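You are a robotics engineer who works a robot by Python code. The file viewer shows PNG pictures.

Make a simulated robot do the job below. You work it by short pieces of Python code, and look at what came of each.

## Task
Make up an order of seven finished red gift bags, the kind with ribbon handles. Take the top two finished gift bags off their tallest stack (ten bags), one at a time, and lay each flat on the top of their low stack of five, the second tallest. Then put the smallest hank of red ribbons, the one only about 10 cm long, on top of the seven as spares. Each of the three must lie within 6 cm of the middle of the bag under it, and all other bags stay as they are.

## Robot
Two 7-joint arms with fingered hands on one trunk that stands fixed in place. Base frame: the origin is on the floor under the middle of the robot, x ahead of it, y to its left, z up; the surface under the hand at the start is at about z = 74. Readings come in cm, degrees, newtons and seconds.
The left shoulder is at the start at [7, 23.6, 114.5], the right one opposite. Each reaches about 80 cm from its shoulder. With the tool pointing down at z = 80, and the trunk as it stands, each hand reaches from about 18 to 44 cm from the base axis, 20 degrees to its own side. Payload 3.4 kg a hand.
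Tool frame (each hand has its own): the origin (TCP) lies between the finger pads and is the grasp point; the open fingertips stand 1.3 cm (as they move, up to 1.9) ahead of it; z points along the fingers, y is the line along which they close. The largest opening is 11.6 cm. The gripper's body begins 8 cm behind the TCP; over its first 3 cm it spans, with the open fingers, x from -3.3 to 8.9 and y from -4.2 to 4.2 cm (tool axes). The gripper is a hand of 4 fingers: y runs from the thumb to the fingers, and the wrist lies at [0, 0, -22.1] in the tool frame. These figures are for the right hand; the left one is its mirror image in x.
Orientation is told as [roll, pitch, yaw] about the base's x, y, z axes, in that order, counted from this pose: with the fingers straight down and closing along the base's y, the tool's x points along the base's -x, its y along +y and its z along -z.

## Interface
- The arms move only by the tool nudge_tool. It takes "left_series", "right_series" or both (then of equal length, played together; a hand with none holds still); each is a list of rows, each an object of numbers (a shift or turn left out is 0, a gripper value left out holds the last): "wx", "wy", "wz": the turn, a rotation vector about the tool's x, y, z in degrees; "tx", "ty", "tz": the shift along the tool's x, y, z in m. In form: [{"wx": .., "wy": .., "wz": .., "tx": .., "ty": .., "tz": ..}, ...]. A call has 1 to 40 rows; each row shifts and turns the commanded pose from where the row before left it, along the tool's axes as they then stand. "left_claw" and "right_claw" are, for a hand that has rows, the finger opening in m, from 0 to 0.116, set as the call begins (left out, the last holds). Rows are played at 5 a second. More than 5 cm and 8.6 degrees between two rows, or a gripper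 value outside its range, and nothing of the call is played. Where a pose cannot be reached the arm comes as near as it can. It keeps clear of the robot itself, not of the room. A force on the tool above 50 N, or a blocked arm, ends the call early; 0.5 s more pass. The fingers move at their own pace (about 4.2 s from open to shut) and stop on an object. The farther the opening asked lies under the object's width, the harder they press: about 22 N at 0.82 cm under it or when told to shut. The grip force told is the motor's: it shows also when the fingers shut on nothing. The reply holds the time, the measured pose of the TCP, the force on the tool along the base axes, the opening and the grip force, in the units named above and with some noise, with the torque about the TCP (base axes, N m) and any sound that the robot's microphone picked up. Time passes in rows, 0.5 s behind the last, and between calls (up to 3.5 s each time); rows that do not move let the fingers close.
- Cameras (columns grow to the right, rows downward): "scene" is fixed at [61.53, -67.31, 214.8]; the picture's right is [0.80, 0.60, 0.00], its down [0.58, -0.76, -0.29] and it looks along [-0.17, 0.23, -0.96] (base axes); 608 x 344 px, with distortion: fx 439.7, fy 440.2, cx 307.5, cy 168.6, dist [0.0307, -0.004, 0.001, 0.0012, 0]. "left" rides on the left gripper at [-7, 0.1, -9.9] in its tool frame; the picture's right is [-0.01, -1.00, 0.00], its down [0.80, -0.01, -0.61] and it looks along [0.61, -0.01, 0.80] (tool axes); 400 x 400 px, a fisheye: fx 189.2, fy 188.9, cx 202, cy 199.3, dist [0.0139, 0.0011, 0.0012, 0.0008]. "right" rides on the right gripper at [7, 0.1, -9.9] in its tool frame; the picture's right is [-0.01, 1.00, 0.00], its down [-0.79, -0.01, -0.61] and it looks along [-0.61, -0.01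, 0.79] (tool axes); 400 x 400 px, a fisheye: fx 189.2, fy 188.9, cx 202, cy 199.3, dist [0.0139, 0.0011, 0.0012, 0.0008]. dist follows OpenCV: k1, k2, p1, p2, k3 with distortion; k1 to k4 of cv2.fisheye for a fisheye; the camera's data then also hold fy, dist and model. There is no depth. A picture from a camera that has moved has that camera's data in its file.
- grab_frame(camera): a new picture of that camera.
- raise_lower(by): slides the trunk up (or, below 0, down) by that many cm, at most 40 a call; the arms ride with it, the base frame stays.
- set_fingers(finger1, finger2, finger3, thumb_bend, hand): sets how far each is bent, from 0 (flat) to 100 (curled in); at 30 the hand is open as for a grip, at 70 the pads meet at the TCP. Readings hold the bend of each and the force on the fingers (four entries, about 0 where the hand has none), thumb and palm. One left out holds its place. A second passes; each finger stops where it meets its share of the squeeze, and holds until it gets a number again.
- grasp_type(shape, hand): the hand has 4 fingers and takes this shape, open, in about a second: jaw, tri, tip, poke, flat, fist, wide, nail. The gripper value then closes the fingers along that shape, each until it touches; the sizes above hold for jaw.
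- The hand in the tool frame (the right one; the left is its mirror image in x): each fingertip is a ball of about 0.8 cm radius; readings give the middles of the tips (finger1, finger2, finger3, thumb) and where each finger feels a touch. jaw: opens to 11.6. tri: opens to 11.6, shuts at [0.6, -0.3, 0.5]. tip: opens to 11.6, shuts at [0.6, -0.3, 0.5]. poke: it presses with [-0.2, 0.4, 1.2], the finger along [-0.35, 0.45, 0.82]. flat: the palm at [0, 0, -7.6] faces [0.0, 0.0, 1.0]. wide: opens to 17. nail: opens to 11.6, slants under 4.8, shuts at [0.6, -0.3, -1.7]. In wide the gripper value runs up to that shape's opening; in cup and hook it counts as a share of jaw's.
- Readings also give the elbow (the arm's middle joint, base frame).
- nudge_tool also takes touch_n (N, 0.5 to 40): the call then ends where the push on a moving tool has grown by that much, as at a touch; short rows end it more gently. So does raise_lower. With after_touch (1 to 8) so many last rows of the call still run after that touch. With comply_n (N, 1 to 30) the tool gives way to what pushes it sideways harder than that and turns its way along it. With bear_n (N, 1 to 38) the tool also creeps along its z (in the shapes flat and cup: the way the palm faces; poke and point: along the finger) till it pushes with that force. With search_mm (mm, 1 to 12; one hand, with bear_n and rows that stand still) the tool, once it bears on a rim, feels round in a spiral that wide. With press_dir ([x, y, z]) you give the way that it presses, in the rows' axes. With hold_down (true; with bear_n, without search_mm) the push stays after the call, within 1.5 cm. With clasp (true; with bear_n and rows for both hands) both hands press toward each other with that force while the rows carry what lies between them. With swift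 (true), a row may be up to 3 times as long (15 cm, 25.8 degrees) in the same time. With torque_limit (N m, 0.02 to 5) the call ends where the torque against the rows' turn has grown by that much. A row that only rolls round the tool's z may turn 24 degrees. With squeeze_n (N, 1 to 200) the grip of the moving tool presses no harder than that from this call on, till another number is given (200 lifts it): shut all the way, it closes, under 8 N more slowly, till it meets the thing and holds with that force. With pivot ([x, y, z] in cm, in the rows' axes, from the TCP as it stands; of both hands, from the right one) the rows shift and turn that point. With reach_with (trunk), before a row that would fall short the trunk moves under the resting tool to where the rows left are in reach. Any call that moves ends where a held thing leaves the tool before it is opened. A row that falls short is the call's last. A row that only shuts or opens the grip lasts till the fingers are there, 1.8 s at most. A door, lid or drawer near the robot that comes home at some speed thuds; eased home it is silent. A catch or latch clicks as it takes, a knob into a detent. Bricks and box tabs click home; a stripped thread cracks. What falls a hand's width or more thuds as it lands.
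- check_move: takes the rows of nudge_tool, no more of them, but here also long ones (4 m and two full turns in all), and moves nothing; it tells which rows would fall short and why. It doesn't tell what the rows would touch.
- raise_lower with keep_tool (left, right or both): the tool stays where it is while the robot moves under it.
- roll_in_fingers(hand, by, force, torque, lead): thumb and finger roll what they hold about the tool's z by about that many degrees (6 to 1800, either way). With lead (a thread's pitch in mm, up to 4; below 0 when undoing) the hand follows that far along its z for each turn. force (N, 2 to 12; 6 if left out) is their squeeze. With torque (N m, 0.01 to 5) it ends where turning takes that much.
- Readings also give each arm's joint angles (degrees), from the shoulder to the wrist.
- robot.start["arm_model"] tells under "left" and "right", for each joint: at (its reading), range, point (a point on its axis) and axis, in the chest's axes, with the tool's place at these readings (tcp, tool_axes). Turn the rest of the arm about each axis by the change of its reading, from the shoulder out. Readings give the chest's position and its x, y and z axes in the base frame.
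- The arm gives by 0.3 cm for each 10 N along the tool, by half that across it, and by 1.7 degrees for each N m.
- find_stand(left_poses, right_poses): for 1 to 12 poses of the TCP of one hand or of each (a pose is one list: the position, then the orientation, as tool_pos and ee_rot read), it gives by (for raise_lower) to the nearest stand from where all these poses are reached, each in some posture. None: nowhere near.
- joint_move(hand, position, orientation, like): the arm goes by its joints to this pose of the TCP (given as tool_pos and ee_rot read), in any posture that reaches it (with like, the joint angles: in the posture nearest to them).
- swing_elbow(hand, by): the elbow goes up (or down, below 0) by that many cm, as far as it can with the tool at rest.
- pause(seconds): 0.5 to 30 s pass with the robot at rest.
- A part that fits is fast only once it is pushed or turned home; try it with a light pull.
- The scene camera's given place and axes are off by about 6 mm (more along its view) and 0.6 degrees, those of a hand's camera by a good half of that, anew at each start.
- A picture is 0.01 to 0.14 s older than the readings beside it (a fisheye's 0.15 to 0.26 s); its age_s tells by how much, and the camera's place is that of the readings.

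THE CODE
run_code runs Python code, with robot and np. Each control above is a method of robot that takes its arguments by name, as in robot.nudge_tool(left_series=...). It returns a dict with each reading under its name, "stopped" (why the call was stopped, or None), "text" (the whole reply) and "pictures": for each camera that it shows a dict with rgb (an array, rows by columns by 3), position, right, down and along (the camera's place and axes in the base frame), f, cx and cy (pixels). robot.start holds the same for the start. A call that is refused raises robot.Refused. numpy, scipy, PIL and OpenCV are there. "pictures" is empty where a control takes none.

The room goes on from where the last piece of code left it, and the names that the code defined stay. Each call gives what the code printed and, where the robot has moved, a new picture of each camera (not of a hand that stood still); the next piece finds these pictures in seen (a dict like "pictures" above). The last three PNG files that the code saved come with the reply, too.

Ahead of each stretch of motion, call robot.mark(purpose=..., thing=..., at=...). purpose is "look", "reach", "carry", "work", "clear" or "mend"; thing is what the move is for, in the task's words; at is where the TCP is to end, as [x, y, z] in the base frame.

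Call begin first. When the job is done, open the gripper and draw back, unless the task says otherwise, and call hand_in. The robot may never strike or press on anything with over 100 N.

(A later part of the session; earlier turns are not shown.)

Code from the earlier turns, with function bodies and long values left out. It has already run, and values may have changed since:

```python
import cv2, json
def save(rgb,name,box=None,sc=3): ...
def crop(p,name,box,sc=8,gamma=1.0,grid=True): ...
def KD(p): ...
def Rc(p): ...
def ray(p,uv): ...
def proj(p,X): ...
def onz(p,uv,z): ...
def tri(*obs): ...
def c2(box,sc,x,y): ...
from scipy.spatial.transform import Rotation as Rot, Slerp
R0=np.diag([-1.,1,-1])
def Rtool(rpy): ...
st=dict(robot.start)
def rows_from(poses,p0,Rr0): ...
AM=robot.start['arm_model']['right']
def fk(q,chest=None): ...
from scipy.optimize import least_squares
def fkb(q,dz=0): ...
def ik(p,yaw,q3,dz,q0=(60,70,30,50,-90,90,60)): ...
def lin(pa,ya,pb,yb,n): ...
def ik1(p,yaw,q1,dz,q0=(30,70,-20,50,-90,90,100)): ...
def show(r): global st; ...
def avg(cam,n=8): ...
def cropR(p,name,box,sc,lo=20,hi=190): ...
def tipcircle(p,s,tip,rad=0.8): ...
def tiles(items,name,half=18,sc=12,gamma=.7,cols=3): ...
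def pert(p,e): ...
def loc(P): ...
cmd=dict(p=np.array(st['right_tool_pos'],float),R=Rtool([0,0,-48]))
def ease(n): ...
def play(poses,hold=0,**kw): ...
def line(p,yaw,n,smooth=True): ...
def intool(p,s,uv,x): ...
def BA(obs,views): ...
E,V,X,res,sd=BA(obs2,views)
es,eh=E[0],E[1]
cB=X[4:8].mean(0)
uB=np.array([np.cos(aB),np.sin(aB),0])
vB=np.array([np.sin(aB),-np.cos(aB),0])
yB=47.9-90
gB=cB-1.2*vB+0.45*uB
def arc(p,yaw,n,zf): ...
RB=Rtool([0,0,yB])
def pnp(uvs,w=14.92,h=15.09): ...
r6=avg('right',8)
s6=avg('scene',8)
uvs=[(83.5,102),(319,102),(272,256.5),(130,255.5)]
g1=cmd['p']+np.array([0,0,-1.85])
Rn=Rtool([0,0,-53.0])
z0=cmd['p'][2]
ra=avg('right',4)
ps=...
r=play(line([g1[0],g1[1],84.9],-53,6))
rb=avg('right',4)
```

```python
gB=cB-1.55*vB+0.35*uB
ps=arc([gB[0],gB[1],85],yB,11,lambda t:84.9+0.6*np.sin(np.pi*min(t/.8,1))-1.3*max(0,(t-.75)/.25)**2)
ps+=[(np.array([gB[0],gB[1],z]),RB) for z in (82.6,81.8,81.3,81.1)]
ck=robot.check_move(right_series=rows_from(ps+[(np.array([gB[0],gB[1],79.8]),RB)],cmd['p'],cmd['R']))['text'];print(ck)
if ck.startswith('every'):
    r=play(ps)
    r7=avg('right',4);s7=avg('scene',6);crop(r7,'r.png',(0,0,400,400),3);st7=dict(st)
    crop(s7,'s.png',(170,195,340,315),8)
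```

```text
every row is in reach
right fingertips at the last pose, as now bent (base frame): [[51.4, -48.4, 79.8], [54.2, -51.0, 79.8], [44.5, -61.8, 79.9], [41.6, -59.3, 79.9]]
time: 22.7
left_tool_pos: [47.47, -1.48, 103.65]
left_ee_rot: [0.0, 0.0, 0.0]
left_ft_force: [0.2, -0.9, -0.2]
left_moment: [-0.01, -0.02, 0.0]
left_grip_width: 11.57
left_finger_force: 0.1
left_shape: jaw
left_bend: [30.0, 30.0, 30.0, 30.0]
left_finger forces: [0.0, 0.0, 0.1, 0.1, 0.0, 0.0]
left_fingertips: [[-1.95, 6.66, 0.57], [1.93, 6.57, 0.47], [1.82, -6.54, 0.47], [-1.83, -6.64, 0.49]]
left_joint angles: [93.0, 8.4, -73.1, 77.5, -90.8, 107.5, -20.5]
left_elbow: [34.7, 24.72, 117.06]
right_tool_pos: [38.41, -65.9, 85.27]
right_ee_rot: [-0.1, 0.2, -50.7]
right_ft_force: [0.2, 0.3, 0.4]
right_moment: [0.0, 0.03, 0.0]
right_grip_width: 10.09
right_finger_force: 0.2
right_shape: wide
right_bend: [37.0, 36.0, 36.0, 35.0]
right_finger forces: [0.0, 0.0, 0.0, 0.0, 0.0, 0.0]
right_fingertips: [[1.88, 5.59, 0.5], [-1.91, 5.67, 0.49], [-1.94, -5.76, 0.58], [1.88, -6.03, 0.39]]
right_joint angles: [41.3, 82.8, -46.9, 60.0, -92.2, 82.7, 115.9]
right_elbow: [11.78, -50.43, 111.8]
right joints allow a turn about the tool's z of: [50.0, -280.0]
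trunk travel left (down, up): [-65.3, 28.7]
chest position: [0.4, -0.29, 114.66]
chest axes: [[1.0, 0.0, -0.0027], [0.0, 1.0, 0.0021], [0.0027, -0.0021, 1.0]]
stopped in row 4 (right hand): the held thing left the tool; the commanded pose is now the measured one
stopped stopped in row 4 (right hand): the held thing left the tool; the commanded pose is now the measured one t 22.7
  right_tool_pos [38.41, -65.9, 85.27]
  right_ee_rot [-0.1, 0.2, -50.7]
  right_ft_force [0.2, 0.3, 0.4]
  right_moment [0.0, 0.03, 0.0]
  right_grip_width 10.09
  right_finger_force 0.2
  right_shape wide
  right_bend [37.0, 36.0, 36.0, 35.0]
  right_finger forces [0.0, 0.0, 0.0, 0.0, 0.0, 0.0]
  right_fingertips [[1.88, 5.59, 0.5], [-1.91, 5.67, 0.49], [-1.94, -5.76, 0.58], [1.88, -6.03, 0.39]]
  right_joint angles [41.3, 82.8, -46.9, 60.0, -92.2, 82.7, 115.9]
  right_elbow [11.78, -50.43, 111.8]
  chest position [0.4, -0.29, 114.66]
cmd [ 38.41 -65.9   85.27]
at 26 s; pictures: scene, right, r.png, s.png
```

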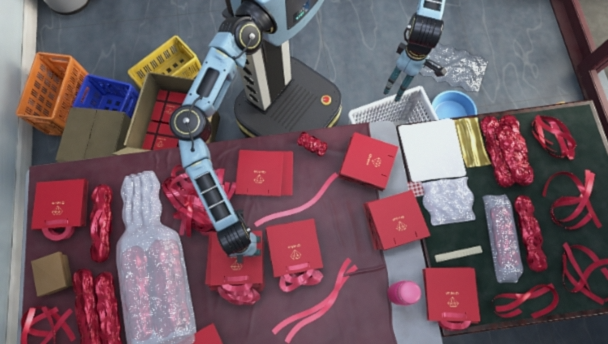

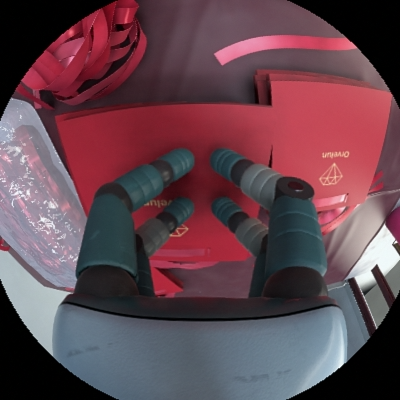

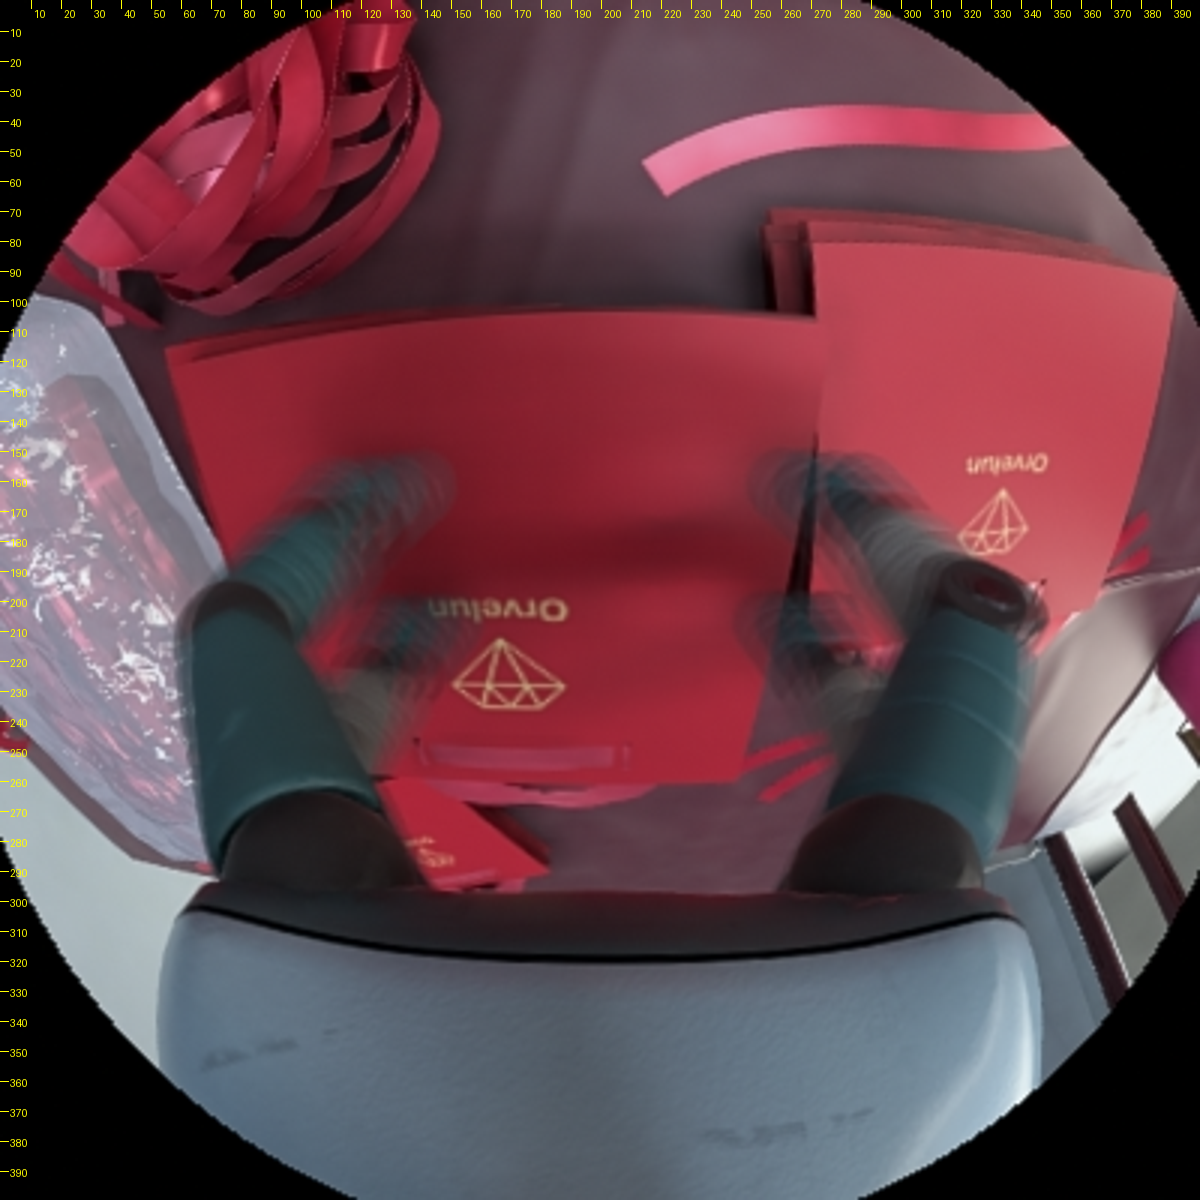

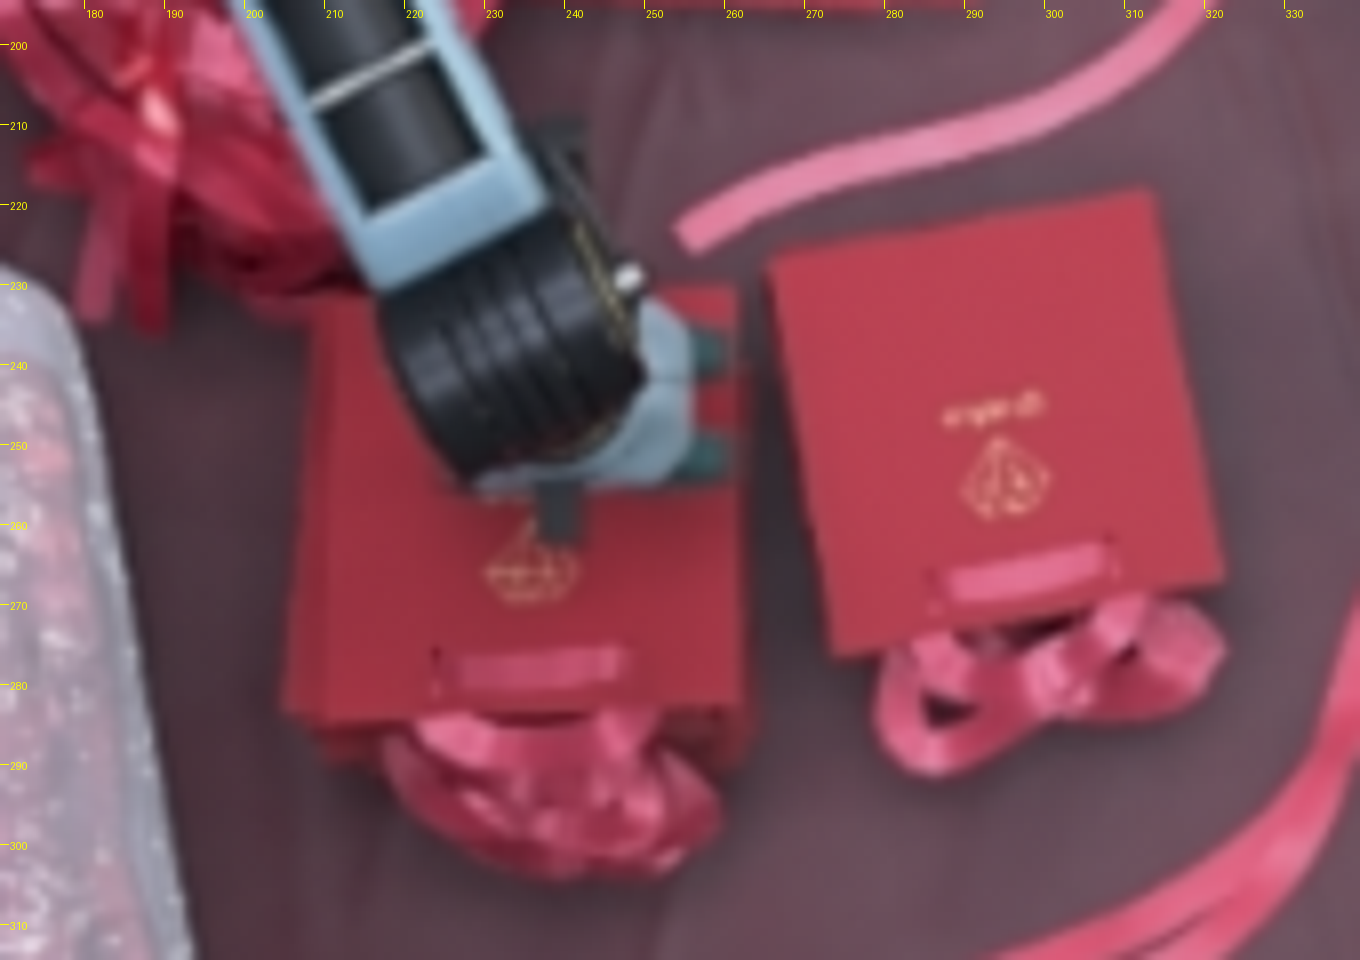

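```python
r8=avg('right',8);s8=avg('scene',8)
crop(s8,'s.png',(150,150,340,315),7)
crop(r8,'r.png',(0,0,400,400),3,.8)
print(r8['position'],r7['position'])
print('knuckle shut',intool(r8,st7,(294,187),2.95))
cA=X[:4].mean(0);aA=np.radians(36.9);uA=np.array([np.cos(aA),np.sin(aA),0]);vA=np.array([np.sin(aA),-np.cos(aA),0])
# plane sweep for the heap's height
from scipy.ndimage import map_coordinates, uniform_filter, gaussian_filter
def projN(p,Xs):
    K,D=KD(p);c=(Xs-p['position'])@Rc(p)
    if p['model']=='fisheye':
        r=np.hypot(c[:,0],c[:,1]);t=np.arctan2(r,c[:,2]);td=t*(1+D[0]*t**2+D[1]*t**4+D[2]*t**6+D[3]*t**8)
        return np.c_[p['cx']+p['f']*td*c[:,0]/r,p['cy']+p['fy']*td*c[:,1]/r]
    return cv2.projectPoints(c.reshape(-1,1,3),np.zeros(3),np.zeros(3),K,D)[0].reshape(-1,2)
us=np.arange(-14,8,.2);vs=np.arange(-28,-6,.2);UU,VV_=np.meshgrid(us,vs)
def ortho(p,z):
    Xs=cA*[1,1,0]+UU.reshape(-1,1)*uA+VV_.reshape(-1,1)*vA+[0,0,z];uv=projN(p,Xs)
    return map_coordinates(p['rgb'].astype(float).mean(2),[uv[:,1],uv[:,0]],order=1).reshape(UU.shape)
def ncc(a,b,w=13):
    ma,mb=uniform_filter(a,w),uniform_filter(b,w)
    return (uniform_filter(a*b,w)-ma*mb)/np.sqrt((uniform_filter(a*a,w)-ma**2+4)*(uniform_filter(b*b,w)-mb**2+4))
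zs=np.arange(74,86,.25)
sc=np.array([ncc(ortho(V['r1'],z),ortho(V['r0'],z))+ncc(ortho(V['r1'],z),ortho(V['r2'],z))+.5*ncc(ortho(V['r1'],z),ortho(V['s0'],z)) for z in zs])
H=zs[sc.argmax(0)]
np.set_printoptions(linewidth=200)
print('u',us[::10]);
for j in range(0,len(vs),10): print(round(vs[j]),H[j,::10])
```

```text
[ 34.06 -60.51  95.23] [ 34.06 -60.51  95.23]
knuckle shut [ 2.95  3.81 -3.86]
u [-14. -12. -10.  -8.  -6.  -4.  -2.  -0.   2.   4.   6.]
-28 [74. 74. 74. 74. 74. 74. 74. 74. 74. 74. 74.]
-26 [74.25 74.   74.   76.5  74.   74.   74.   75.75 75.75 76.   77.  ]
-24 [80.25 80.   74.25 79.25 74.75 74.   74.   79.25 74.   74.   81.75]
-22 [76.25 77.   77.5  75.75 77.75 74.75 75.   75.   75.   75.   75.  ]
-20 [76.25 75.   74.75 76.25 76.25 75.75 77.   74.25 74.25 83.5  75.25]
-18 [76.25 83.75 75.25 84.5  77.25 78.5  75.5  78.5  75.5  74.75 80.75]
-16 [77.75 75.5  77.25 78.75 78.5  80.25 77.25 74.   81.25 74.   85.75]
-14 [77.75 79.5  78.5  79.   79.   77.75 75.25 74.   78.25 74.5  74.25]
-12 [75.75 81.25 79.   79.25 79.75 77.   76.5  76.   74.   74.25 74.25]
-10 [74.75 80.25 81.   83.   81.75 76.75 76.75 77.   78.   79.   74.25]
-8 [79.75 79.25 82.25 83.5  84.5  84.   84.   84.   84.   84.   84.  ]
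at 26 s; pictures: s.png, r.png
```

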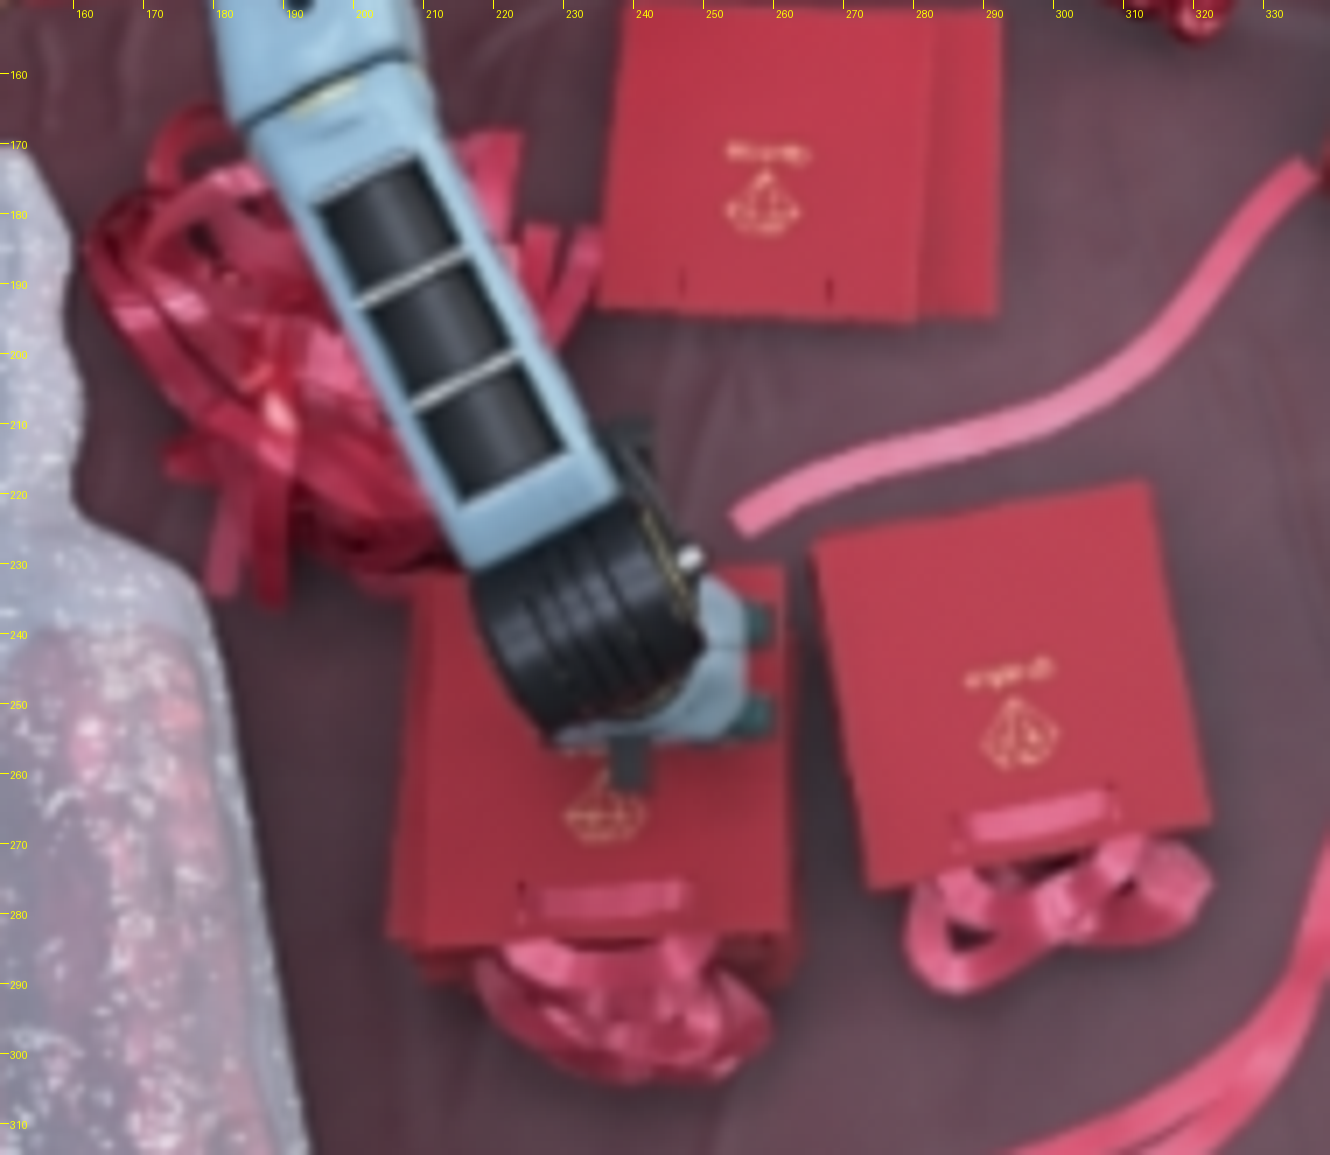

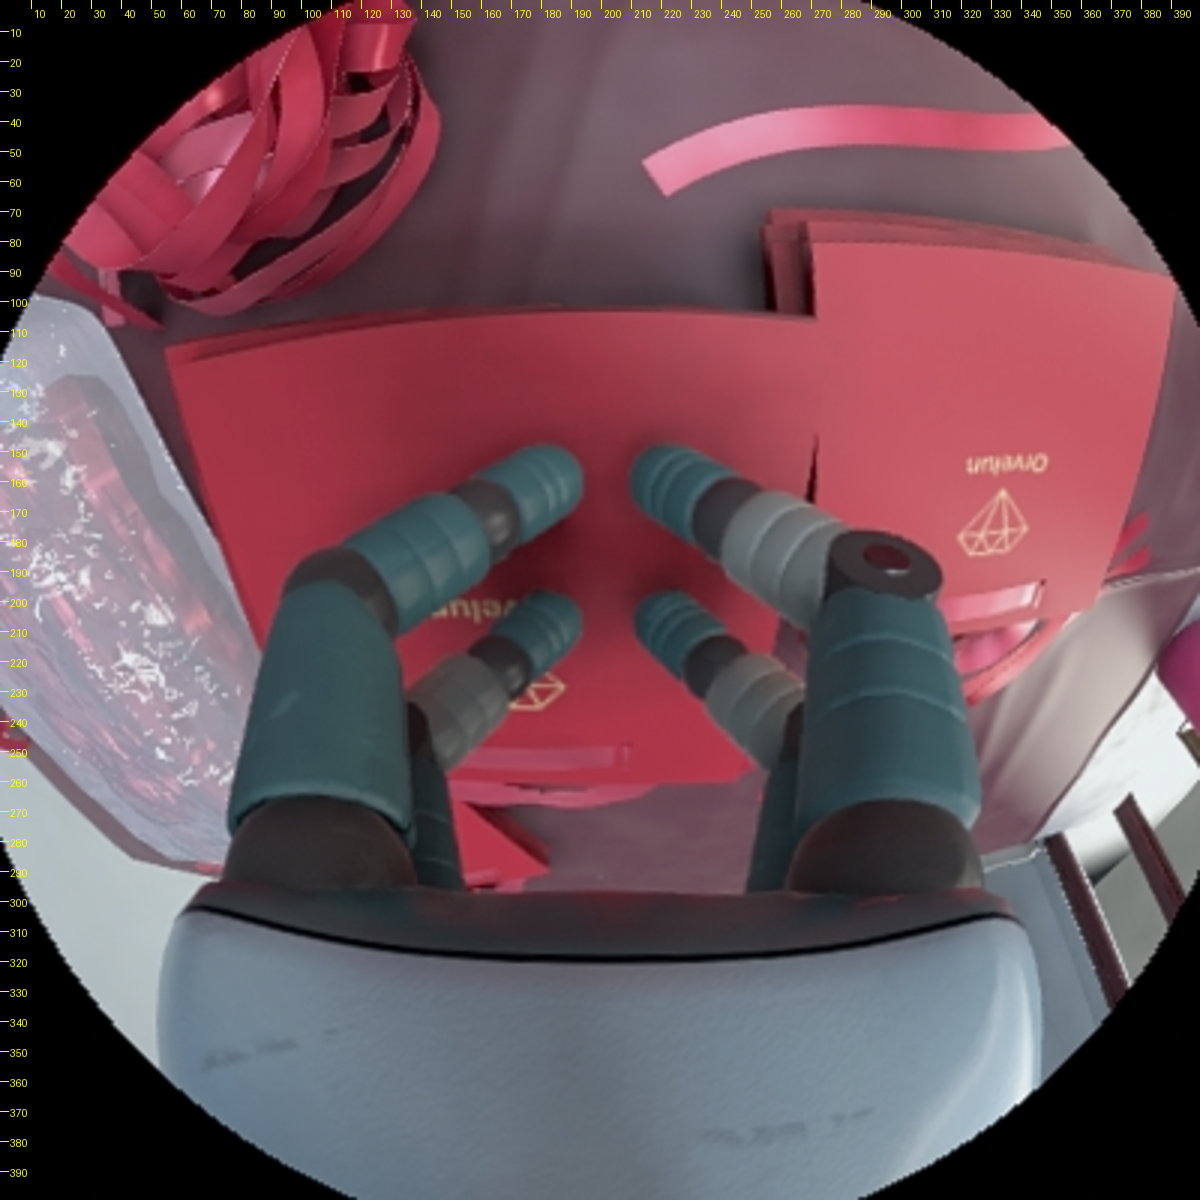

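```python
def Rp(adeg,th,s=1):
    a=np.radians(adeg);t=np.radians(th);u=np.array([np.cos(a),np.sin(a),0]);v=np.array([np.sin(a),-np.cos(a),0])
    z=v*np.cos(t)+np.array([0,0,-np.sin(t)]);x=s*u;return np.array([x,np.cross(z,x),z]).T
def rpy(R): return [float(x) for x in Rot.from_matrix(R@R0).as_euler('xyz',degrees=True)]
lo,hi=np.array(AM['range']).T
def ikR(p,Rt,q0,dz=0,w=0.01):
    q0=np.array(q0,float)
    def f(q):
        a,R,_=fkb(q,dz); return np.r_[a-p,Rot.from_matrix(R.T@Rt).as_rotvec(degrees=True)*.5,(q-q0)*w]
    r=least_squares(f,np.clip(q0,lo+3.1,hi-3.1),bounds=(lo+3,hi-3)); return r.x,np.linalg.norm(r.fun[:6]),fkb(r.x,dz)[2][3]
def W(u,v,z): return cA*[1,1,0]+u*uA+v*vA+[0,0,z]
def WB(u,v,z): return cB*[1,1,0]+u*uB+v*vB+[0,0,z]
pA=W(4,-9.5,83.5);pB=WB(2.5,-8.5,80.2)
rng=np.random.default_rng(0)
qc=np.array(st['right_joint angles'])
for s in (1,-1):
    print('s',s,'near',*ikR(pA,Rp(36.9,12,s),qc))
    for k in range(8):
        q,e,el=ikR(pA,Rp(36.9,12,s),lo+(hi-lo)*rng.random(7),w=.002)
        if e<.2: print('  ',q.round(),el,'B',*[np.round(x,1) for x in ikR(pB,Rp(47.9,15,s),q)])
    print(robot.find_stand(right_poses=[list(pA)+rpy(Rp(36.9,12,s)),list(pB)+rpy(Rp(47.9,15,s))])['text'])
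```

```text
s 1 near [ 19.56  95.08 -81.74 115.15 -24.73 -80.8  145.89] 0.054704206016493645 [  7.58 -51.   114.23]
   [  73.   97. -132.  115.  152.   79.  -39.] [  5.43 -50.92 112.99] B [  70.5   73.8 -128.   111.3  160.3   83.9  -42. ] 0.0 [ 15.7 -49.1 109.6]
   [  87.    4.  144.  115.   31.  -76. -134.] [ 34.05 -27.12 110.61] B [  83.7  -20.   144.   111.2   41.1  -64.2 -135.5] 0.1 [ 32.9 -15.7 109.3]
   [  -4.  -20.   59.  115. -160.   20.  153.] [  6.6  -16.47  87.91] B [  -8.5  -20.    41.7  108.6 -161.    13.4  152.3] 2.5 [  5.3 -15.9  88.1]
   [  87.    4.  144.  115. -149.   76.   46.] [ 34.04 -27.12 110.61] B [  83.7  -20.   144.   111.2 -138.9   64.2   44.5] 0.1 [ 32.9 -15.7 109.3]
   [ -6. -19.  58. 115.  16. -19. -21.] [  5.74 -16.95  87.81] B [-10.2 -20.   36.  111.3 -17.5 -16.2   8.1] 0.1 [  4.7 -15.7  88.2]
by: 0.0
s -1 near [ -63.    134.62  -12.08  116.06 -161.     84.5   169.  ] 6.450742142961213 [ 25.08 -43.4  120.51]
   [ 34.  95. -95. 115. -25. -80. -35.] [  7.1  -51.   113.95] B [ 39.   76.8 -92.5 111.3 -24.8 -81.1 -49.1] 0.0 [ 12.6 -49.5 107.4]
   [ 87.   4. 144. 115.  31. -76.  46.] [ 34.05 -27.11 110.6 ] B [ 83.7 -20.  144.  111.2  41.1 -64.2  44.5] 0.1 [ 32.9 -15.7 109.3]
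   [ 18.  95. -80. 115. -25. -81. -34.] [  7.65 -51.   114.25] B [ 25.6  76.6 -77.5 111.3 -26.6 -79.8 -51.7] 0.0 [ 11.5 -49.5 106.6]
   [  -5.  -20.   59.  115. -161.   20.  -25.] [  6.4  -16.58  87.88] B [  -8.5  -20.    41.7  108.6 -161.    13.4  -27.7] 2.5 [  5.3 -15.9  88.1]
   [167.  83. 129. 115. 157.  82. 149.] [  9.01 -50.93 114.94] B [167.  107.8 144.  112.7 145.4  74.2 121.9] 1.3 [  7.1 -49.  104.2]
by: 0.0
at 26 s; pictures: scene
```

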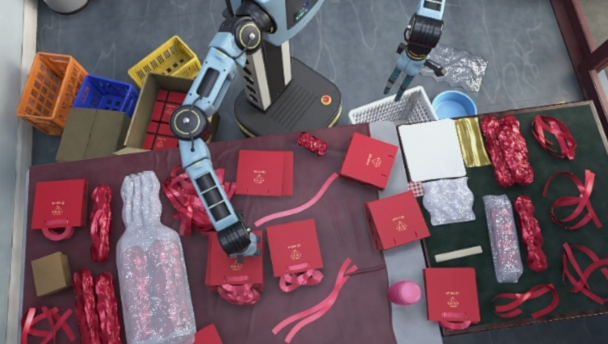

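```python
qs_=pert(s8,es)
print('top',[loc(onz(qs_,uv,83.94)) for uv in [(212,231.5),(261.3,230.2),(261.3,282.2),(209.8,284.3)]])
print('2nd',[loc(onz(qs_,uv,83.06)) for uv in [(208,231.3),(204.3,283.2)]])
q=pert(r8,eh)
print('top',[loc(onz(q,uv,83.94)) for uv in [(63,120),(275,106),(245.5,260)]],'2nd',loc(onz(q,(54.5,116),83.06)))
cmd['R']=Rtool([0,0,-50.7]);print(loc(cmd['p']))
pe=cmd['p']-3.2*vA
robot.mark(purpose='work',thing='first finished gift bag (slide it out to an overhang)',at=[float(x) for x in pe])
ps=[(cmd['p']-d*vA,cmd['R']) for d in (0,0,0,0,0.2,0.6,1.0,1.3)]
r=play(ps,bear_n=1.5)
r9=avg('right',4);s9=avg('scene',6)
crop(s9,'s.png',(180,210,290,315),10)
crop(r9,'r.png',(0,0,400,400),3,.8)
```

```text
top [array([-6.21, -7.74, 83.94]), array([ 8.43, -8.16, 83.94]), array([ 8.94,  6.79, 83.94]), array([-5.81,  7.38, 83.94])]
2nd [array([-7.6 , -7.94, 83.06]), array([-7.6 ,  7.04, 83.06])]
top [array([-5.76, -7.58, 83.94]), array([ 8.27, -8.23, 83.94]), array([ 9.05,  6.89, 83.94])] 2nd [-7.3  -7.87 83.06]
[ 4.1  -2.69 85.27]
stopped None t 28.2
  right_tool_pos [37.54, -64.94, 85.22]
  right_ee_rot [0.0, 0.3, -50.7]
  right_ft_force [-0.2, -0.7, 1.0]
  right_moment [0.0, 0.01, -0.04]
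  right_grip_width 0.02
  right_finger_force 2.7
  right_shape wide
  right_bend [71.0, 71.0, 71.0, 70.0]
  right_finger forces [0.1, 0.1, 0.0, 0.0, 0.0, 0.1]
  right_fingertips [[1.88, 0.63, 0.49], [-1.94, 0.58, 0.37], [-1.93, -0.39, 0.49], [1.89, -0.45, 0.35]]
  right_joint angles [38.1, 86.7, -48.1, 65.9, -88.3, 79.9, 118.6]
  right_elbow [10.87, -50.93, 112.86]
  chest position [0.37, -0.29, 114.66]
cmd [ 37.63 -64.86  85.27]
at 28 s; pictures: scene, right, s.png, r.png
```

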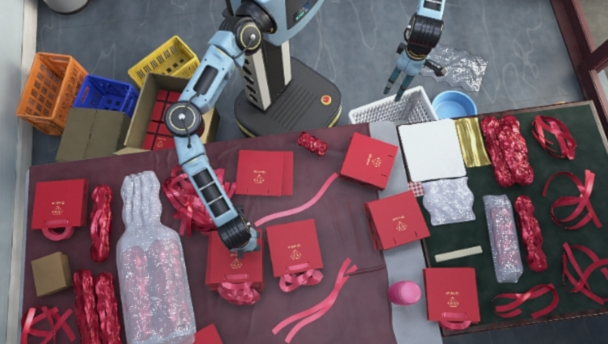

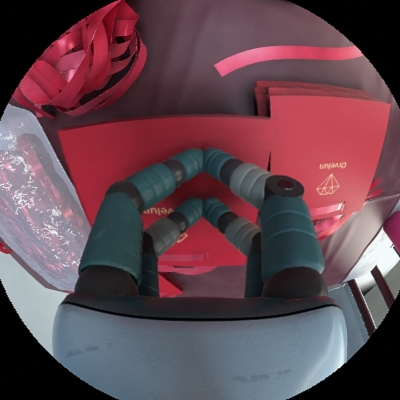

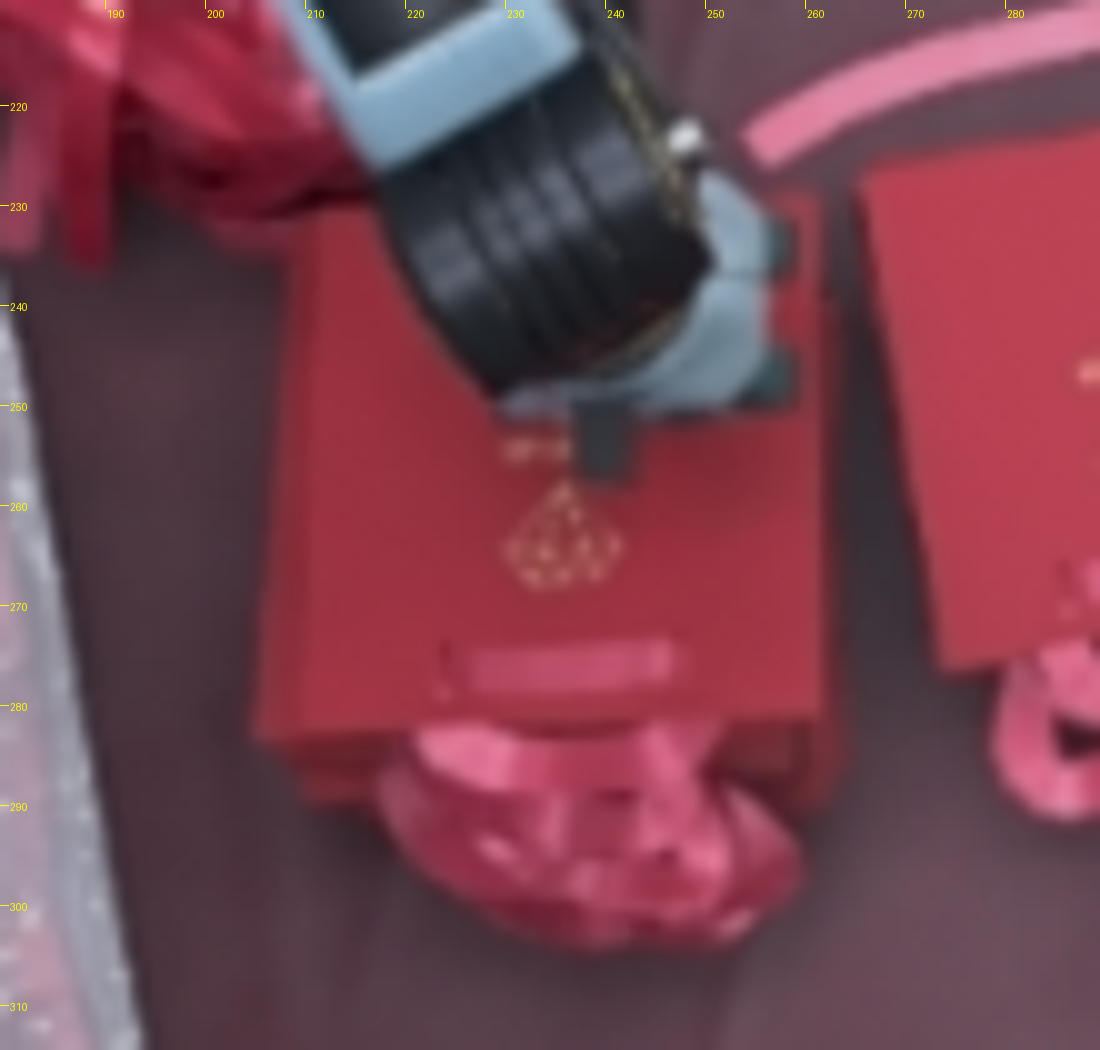

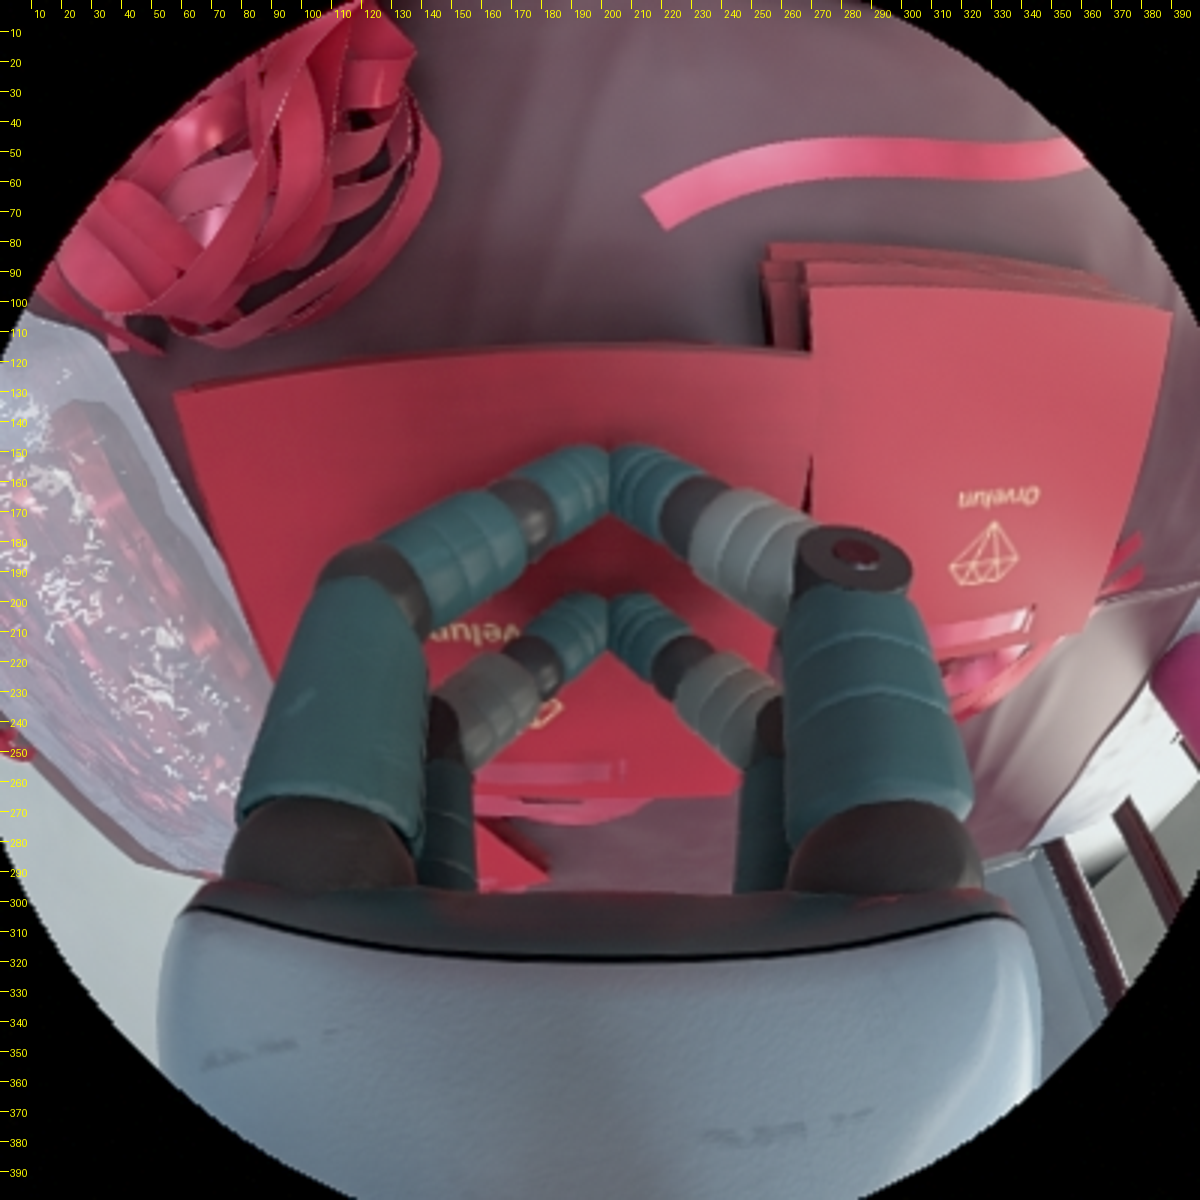

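```python
pe=cmd['p']-2.8*vA
robot.mark(purpose='work',thing='first finished gift bag (slide it out to an overhang)',at=[float(x) for x in pe])
ps=[(cmd['p']-d*vA+[0,0,-0.08],cmd['R']) for d in (0,0,0,0.2,0.6,1.1,1.6,2.1,2.5,2.8)]
r=play(ps,bear_n=2.0);print(r['text'][-400:])
r9=avg('right',4);s9=avg('scene',6)
crop(s9,'s.png',(180,205,290,315),10)
crop(r9,'r.png',(0,0,400,400),3,.8)
```

```text
stopped None t 30.8
  right_tool_pos [35.87, -62.62, 85.06]
  right_ee_rot [-0.2, 0.3, -50.6]
  right_ft_force [-0.5, 0.2, 1.8]
  right_moment [0.05, 0.01, 0.0]
  right_grip_width 0.02
  right_finger_force 9.1
  right_shape wide
  right_bend [71.0, 71.0, 71.0, 70.0]
  right_finger forces [0.0, 0.1, 0.1, 0.0, 0.1, 0.0]
  right_fingertips [[1.88, 0.55, 0.56], [-1.94, 0.58, 0.37], [-1.93, -0.39, 0.49], [1.89, -0.35, 0.56]]
  right_joint angles [34.2, 94.2, -51.5, 76.8, -82.5, 74.2, 123.5]
  right_elbow [8.39, -51.24, 115.83]
  chest position [0.35, -0.27, 114.66]
cmd [ 35.95 -62.62  85.19]
55, 0.56], [-1.94, 0.58, 0.37], [-1.93, -0.39, 0.49], [1.89, -0.35, 0.56]]
right_joint angles: [34.2, 94.2, -51.5, 76.8, -82.5, 74.2, 123.5]
right_elbow: [8.39, -51.24, 115.83]
right joints allow a turn about the tool's z of: [40.0, -290.0]
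trunk travel left (down, up): [-65.3, 28.7]
chest position: [0.35, -0.27, 114.66]
chest axes: [[1.0, 0.0, -0.0023], [0.0, 1.0, 0.0019], [0.0023, -0.0019, 1.0]]
at 31 s; pictures: scene, right, s.png, r.png
```

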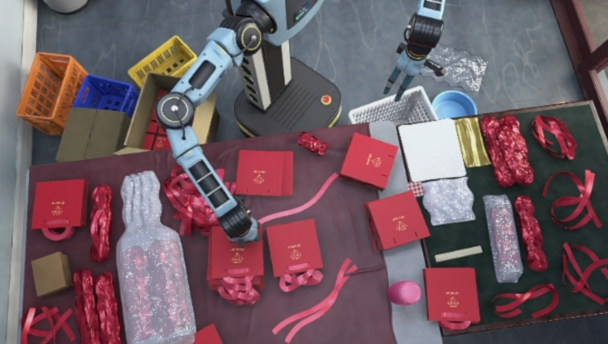

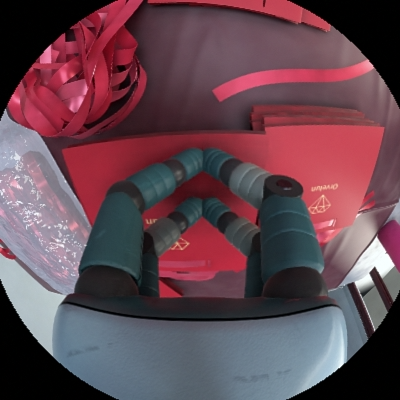

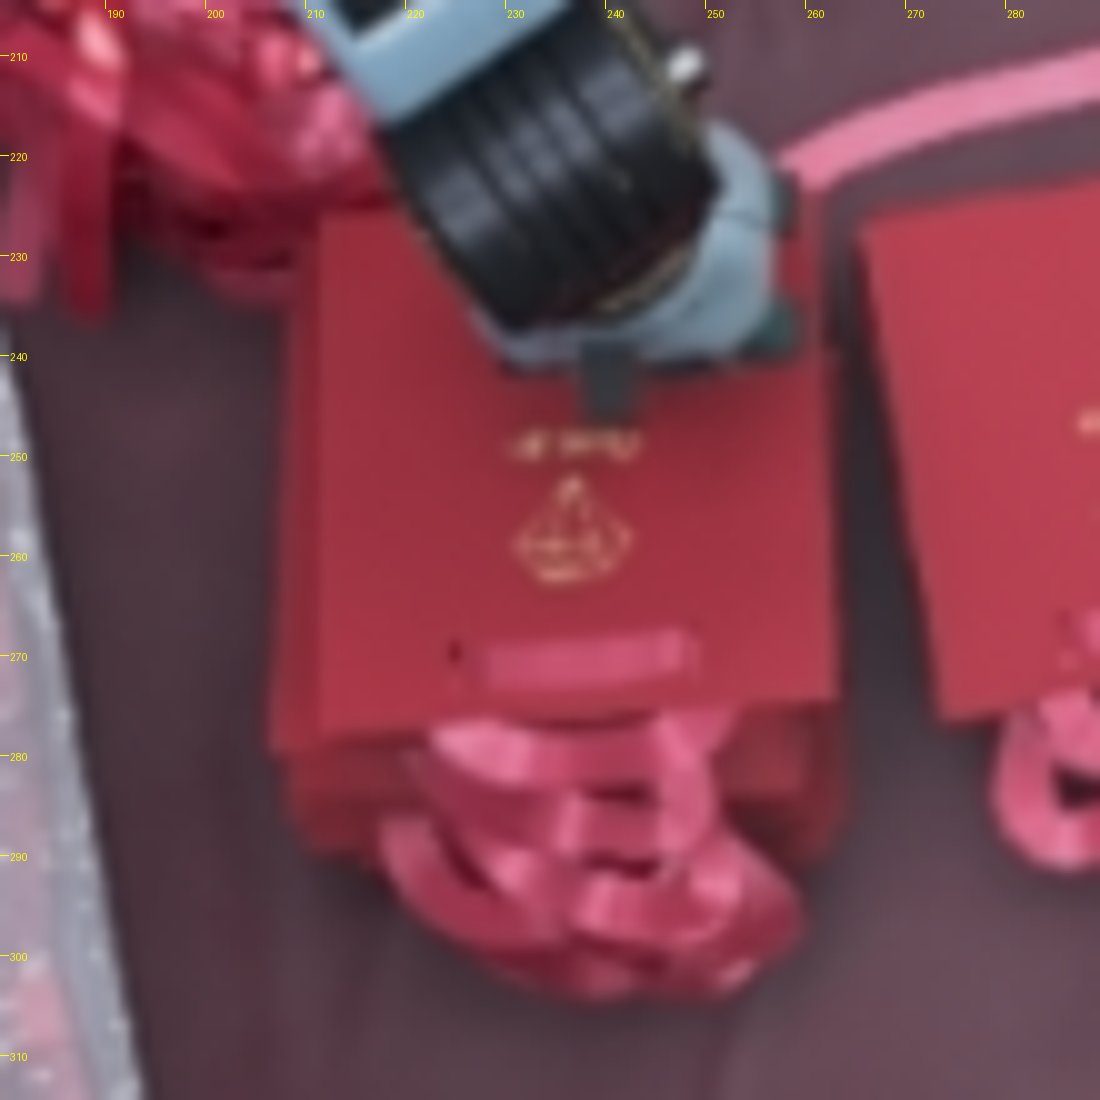

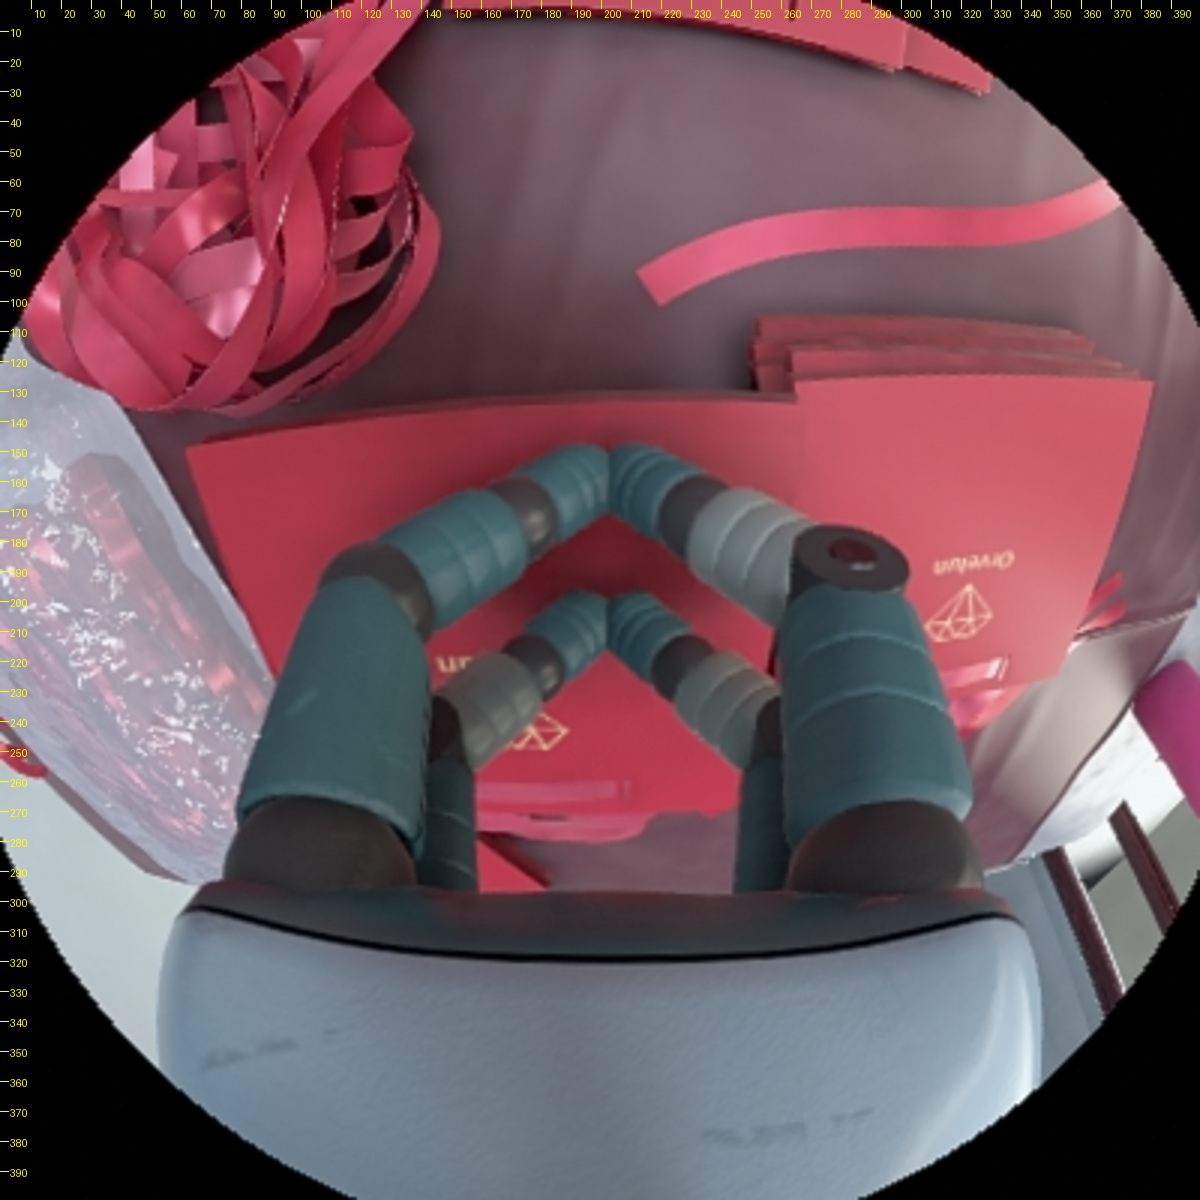

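```python
qs_=pert(s9,es)
T=np.array([loc(onz(qs_,uv,83.94)) for uv in [(211.7,225.7),(263,274),(211.5,278)]]);print('top',T)
print('2nd',[loc(onz(qs_,uv,83.06)) for uv in [(209,227.5),(206.3,279.7)]])
q=pert(r9,eh)
print('top',[loc(onz(q,uv,83.94)) for uv in [(61.5,149.5),(150,135.3),(265,133.5)]])
ct=(T[0]+T[1])/2;ang=np.degrees(np.arctan2(-(T[1]-T[2])[1],(T[1]-T[2])[0]));print(ct,ang)
a1=36.9+ang
g=W(ct[0],ct[1],85.6)
robot.mark(purpose='reach',thing='first finished gift bag',at=[float(g[0]),float(g[1]),83.25])
ps=[(cmd['p']+[0,0,0.6],cmd['R'])]+[(np.array([p[0],p[1],85.9]),R) for p,R in line(g,a1-90,8)]
r=play(ps,right_claw=0.16)
for _ in range(8): robot.grab_frame(camera='right')
r10=avg('right',4);s10=avg('scene',6)
crop(s10,'s.png',(180,205,290,315),10)
crop(r10,'r.png',(0,0,400,400),3,.8)
```

```text
top [[-6.42 -9.47 83.94]
 [ 9.36  4.51 83.94]
 [-5.44  5.63 83.94]]
2nd [array([-7.38, -9.08, 83.06]), array([-7.09,  6.06, 83.06])]
top [array([-6.24, -9.59, 83.94]), array([  0.89, -10.17,  83.94]), array([  7.91, -10.59,  83.94])]
[ 1.47 -2.48 83.94] 4.365489335832696
stopped None t 33.3
  right_tool_pos [36.32, -67.63, 85.73]
  right_ee_rot [-0.2, 0.4, -48.8]
  right_ft_force [0.1, 0.0, 0.4]
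  right_moment [0.0, 0.0, -0.03]
  right_grip_width 16.05
  right_finger_force 0.1
  right_shape wide
  right_bend [5.0, 4.0, 4.0, 21.0]
  right_finger forces [0.0, 0.0, 0.0, 0.1, 0.0, 0.0]
  right_fingertips [[1.91, 8.93, -0.85], [-1.82, 8.92, -0.86], [-1.92, -8.97, -0.94], [1.91, -8.76, -0.87]]
  right_joint angles [38.5, 85.5, -46.4, 58.7, -89.1, 81.7, 110.4]
  right_elbow [11.11, -50.86, 112.37]
  chest position [0.38, -0.3, 114.66]
cmd [ 36.43 -67.65  85.9 ]
at 33 s; pictures: scene, right, s.png, r.png
```

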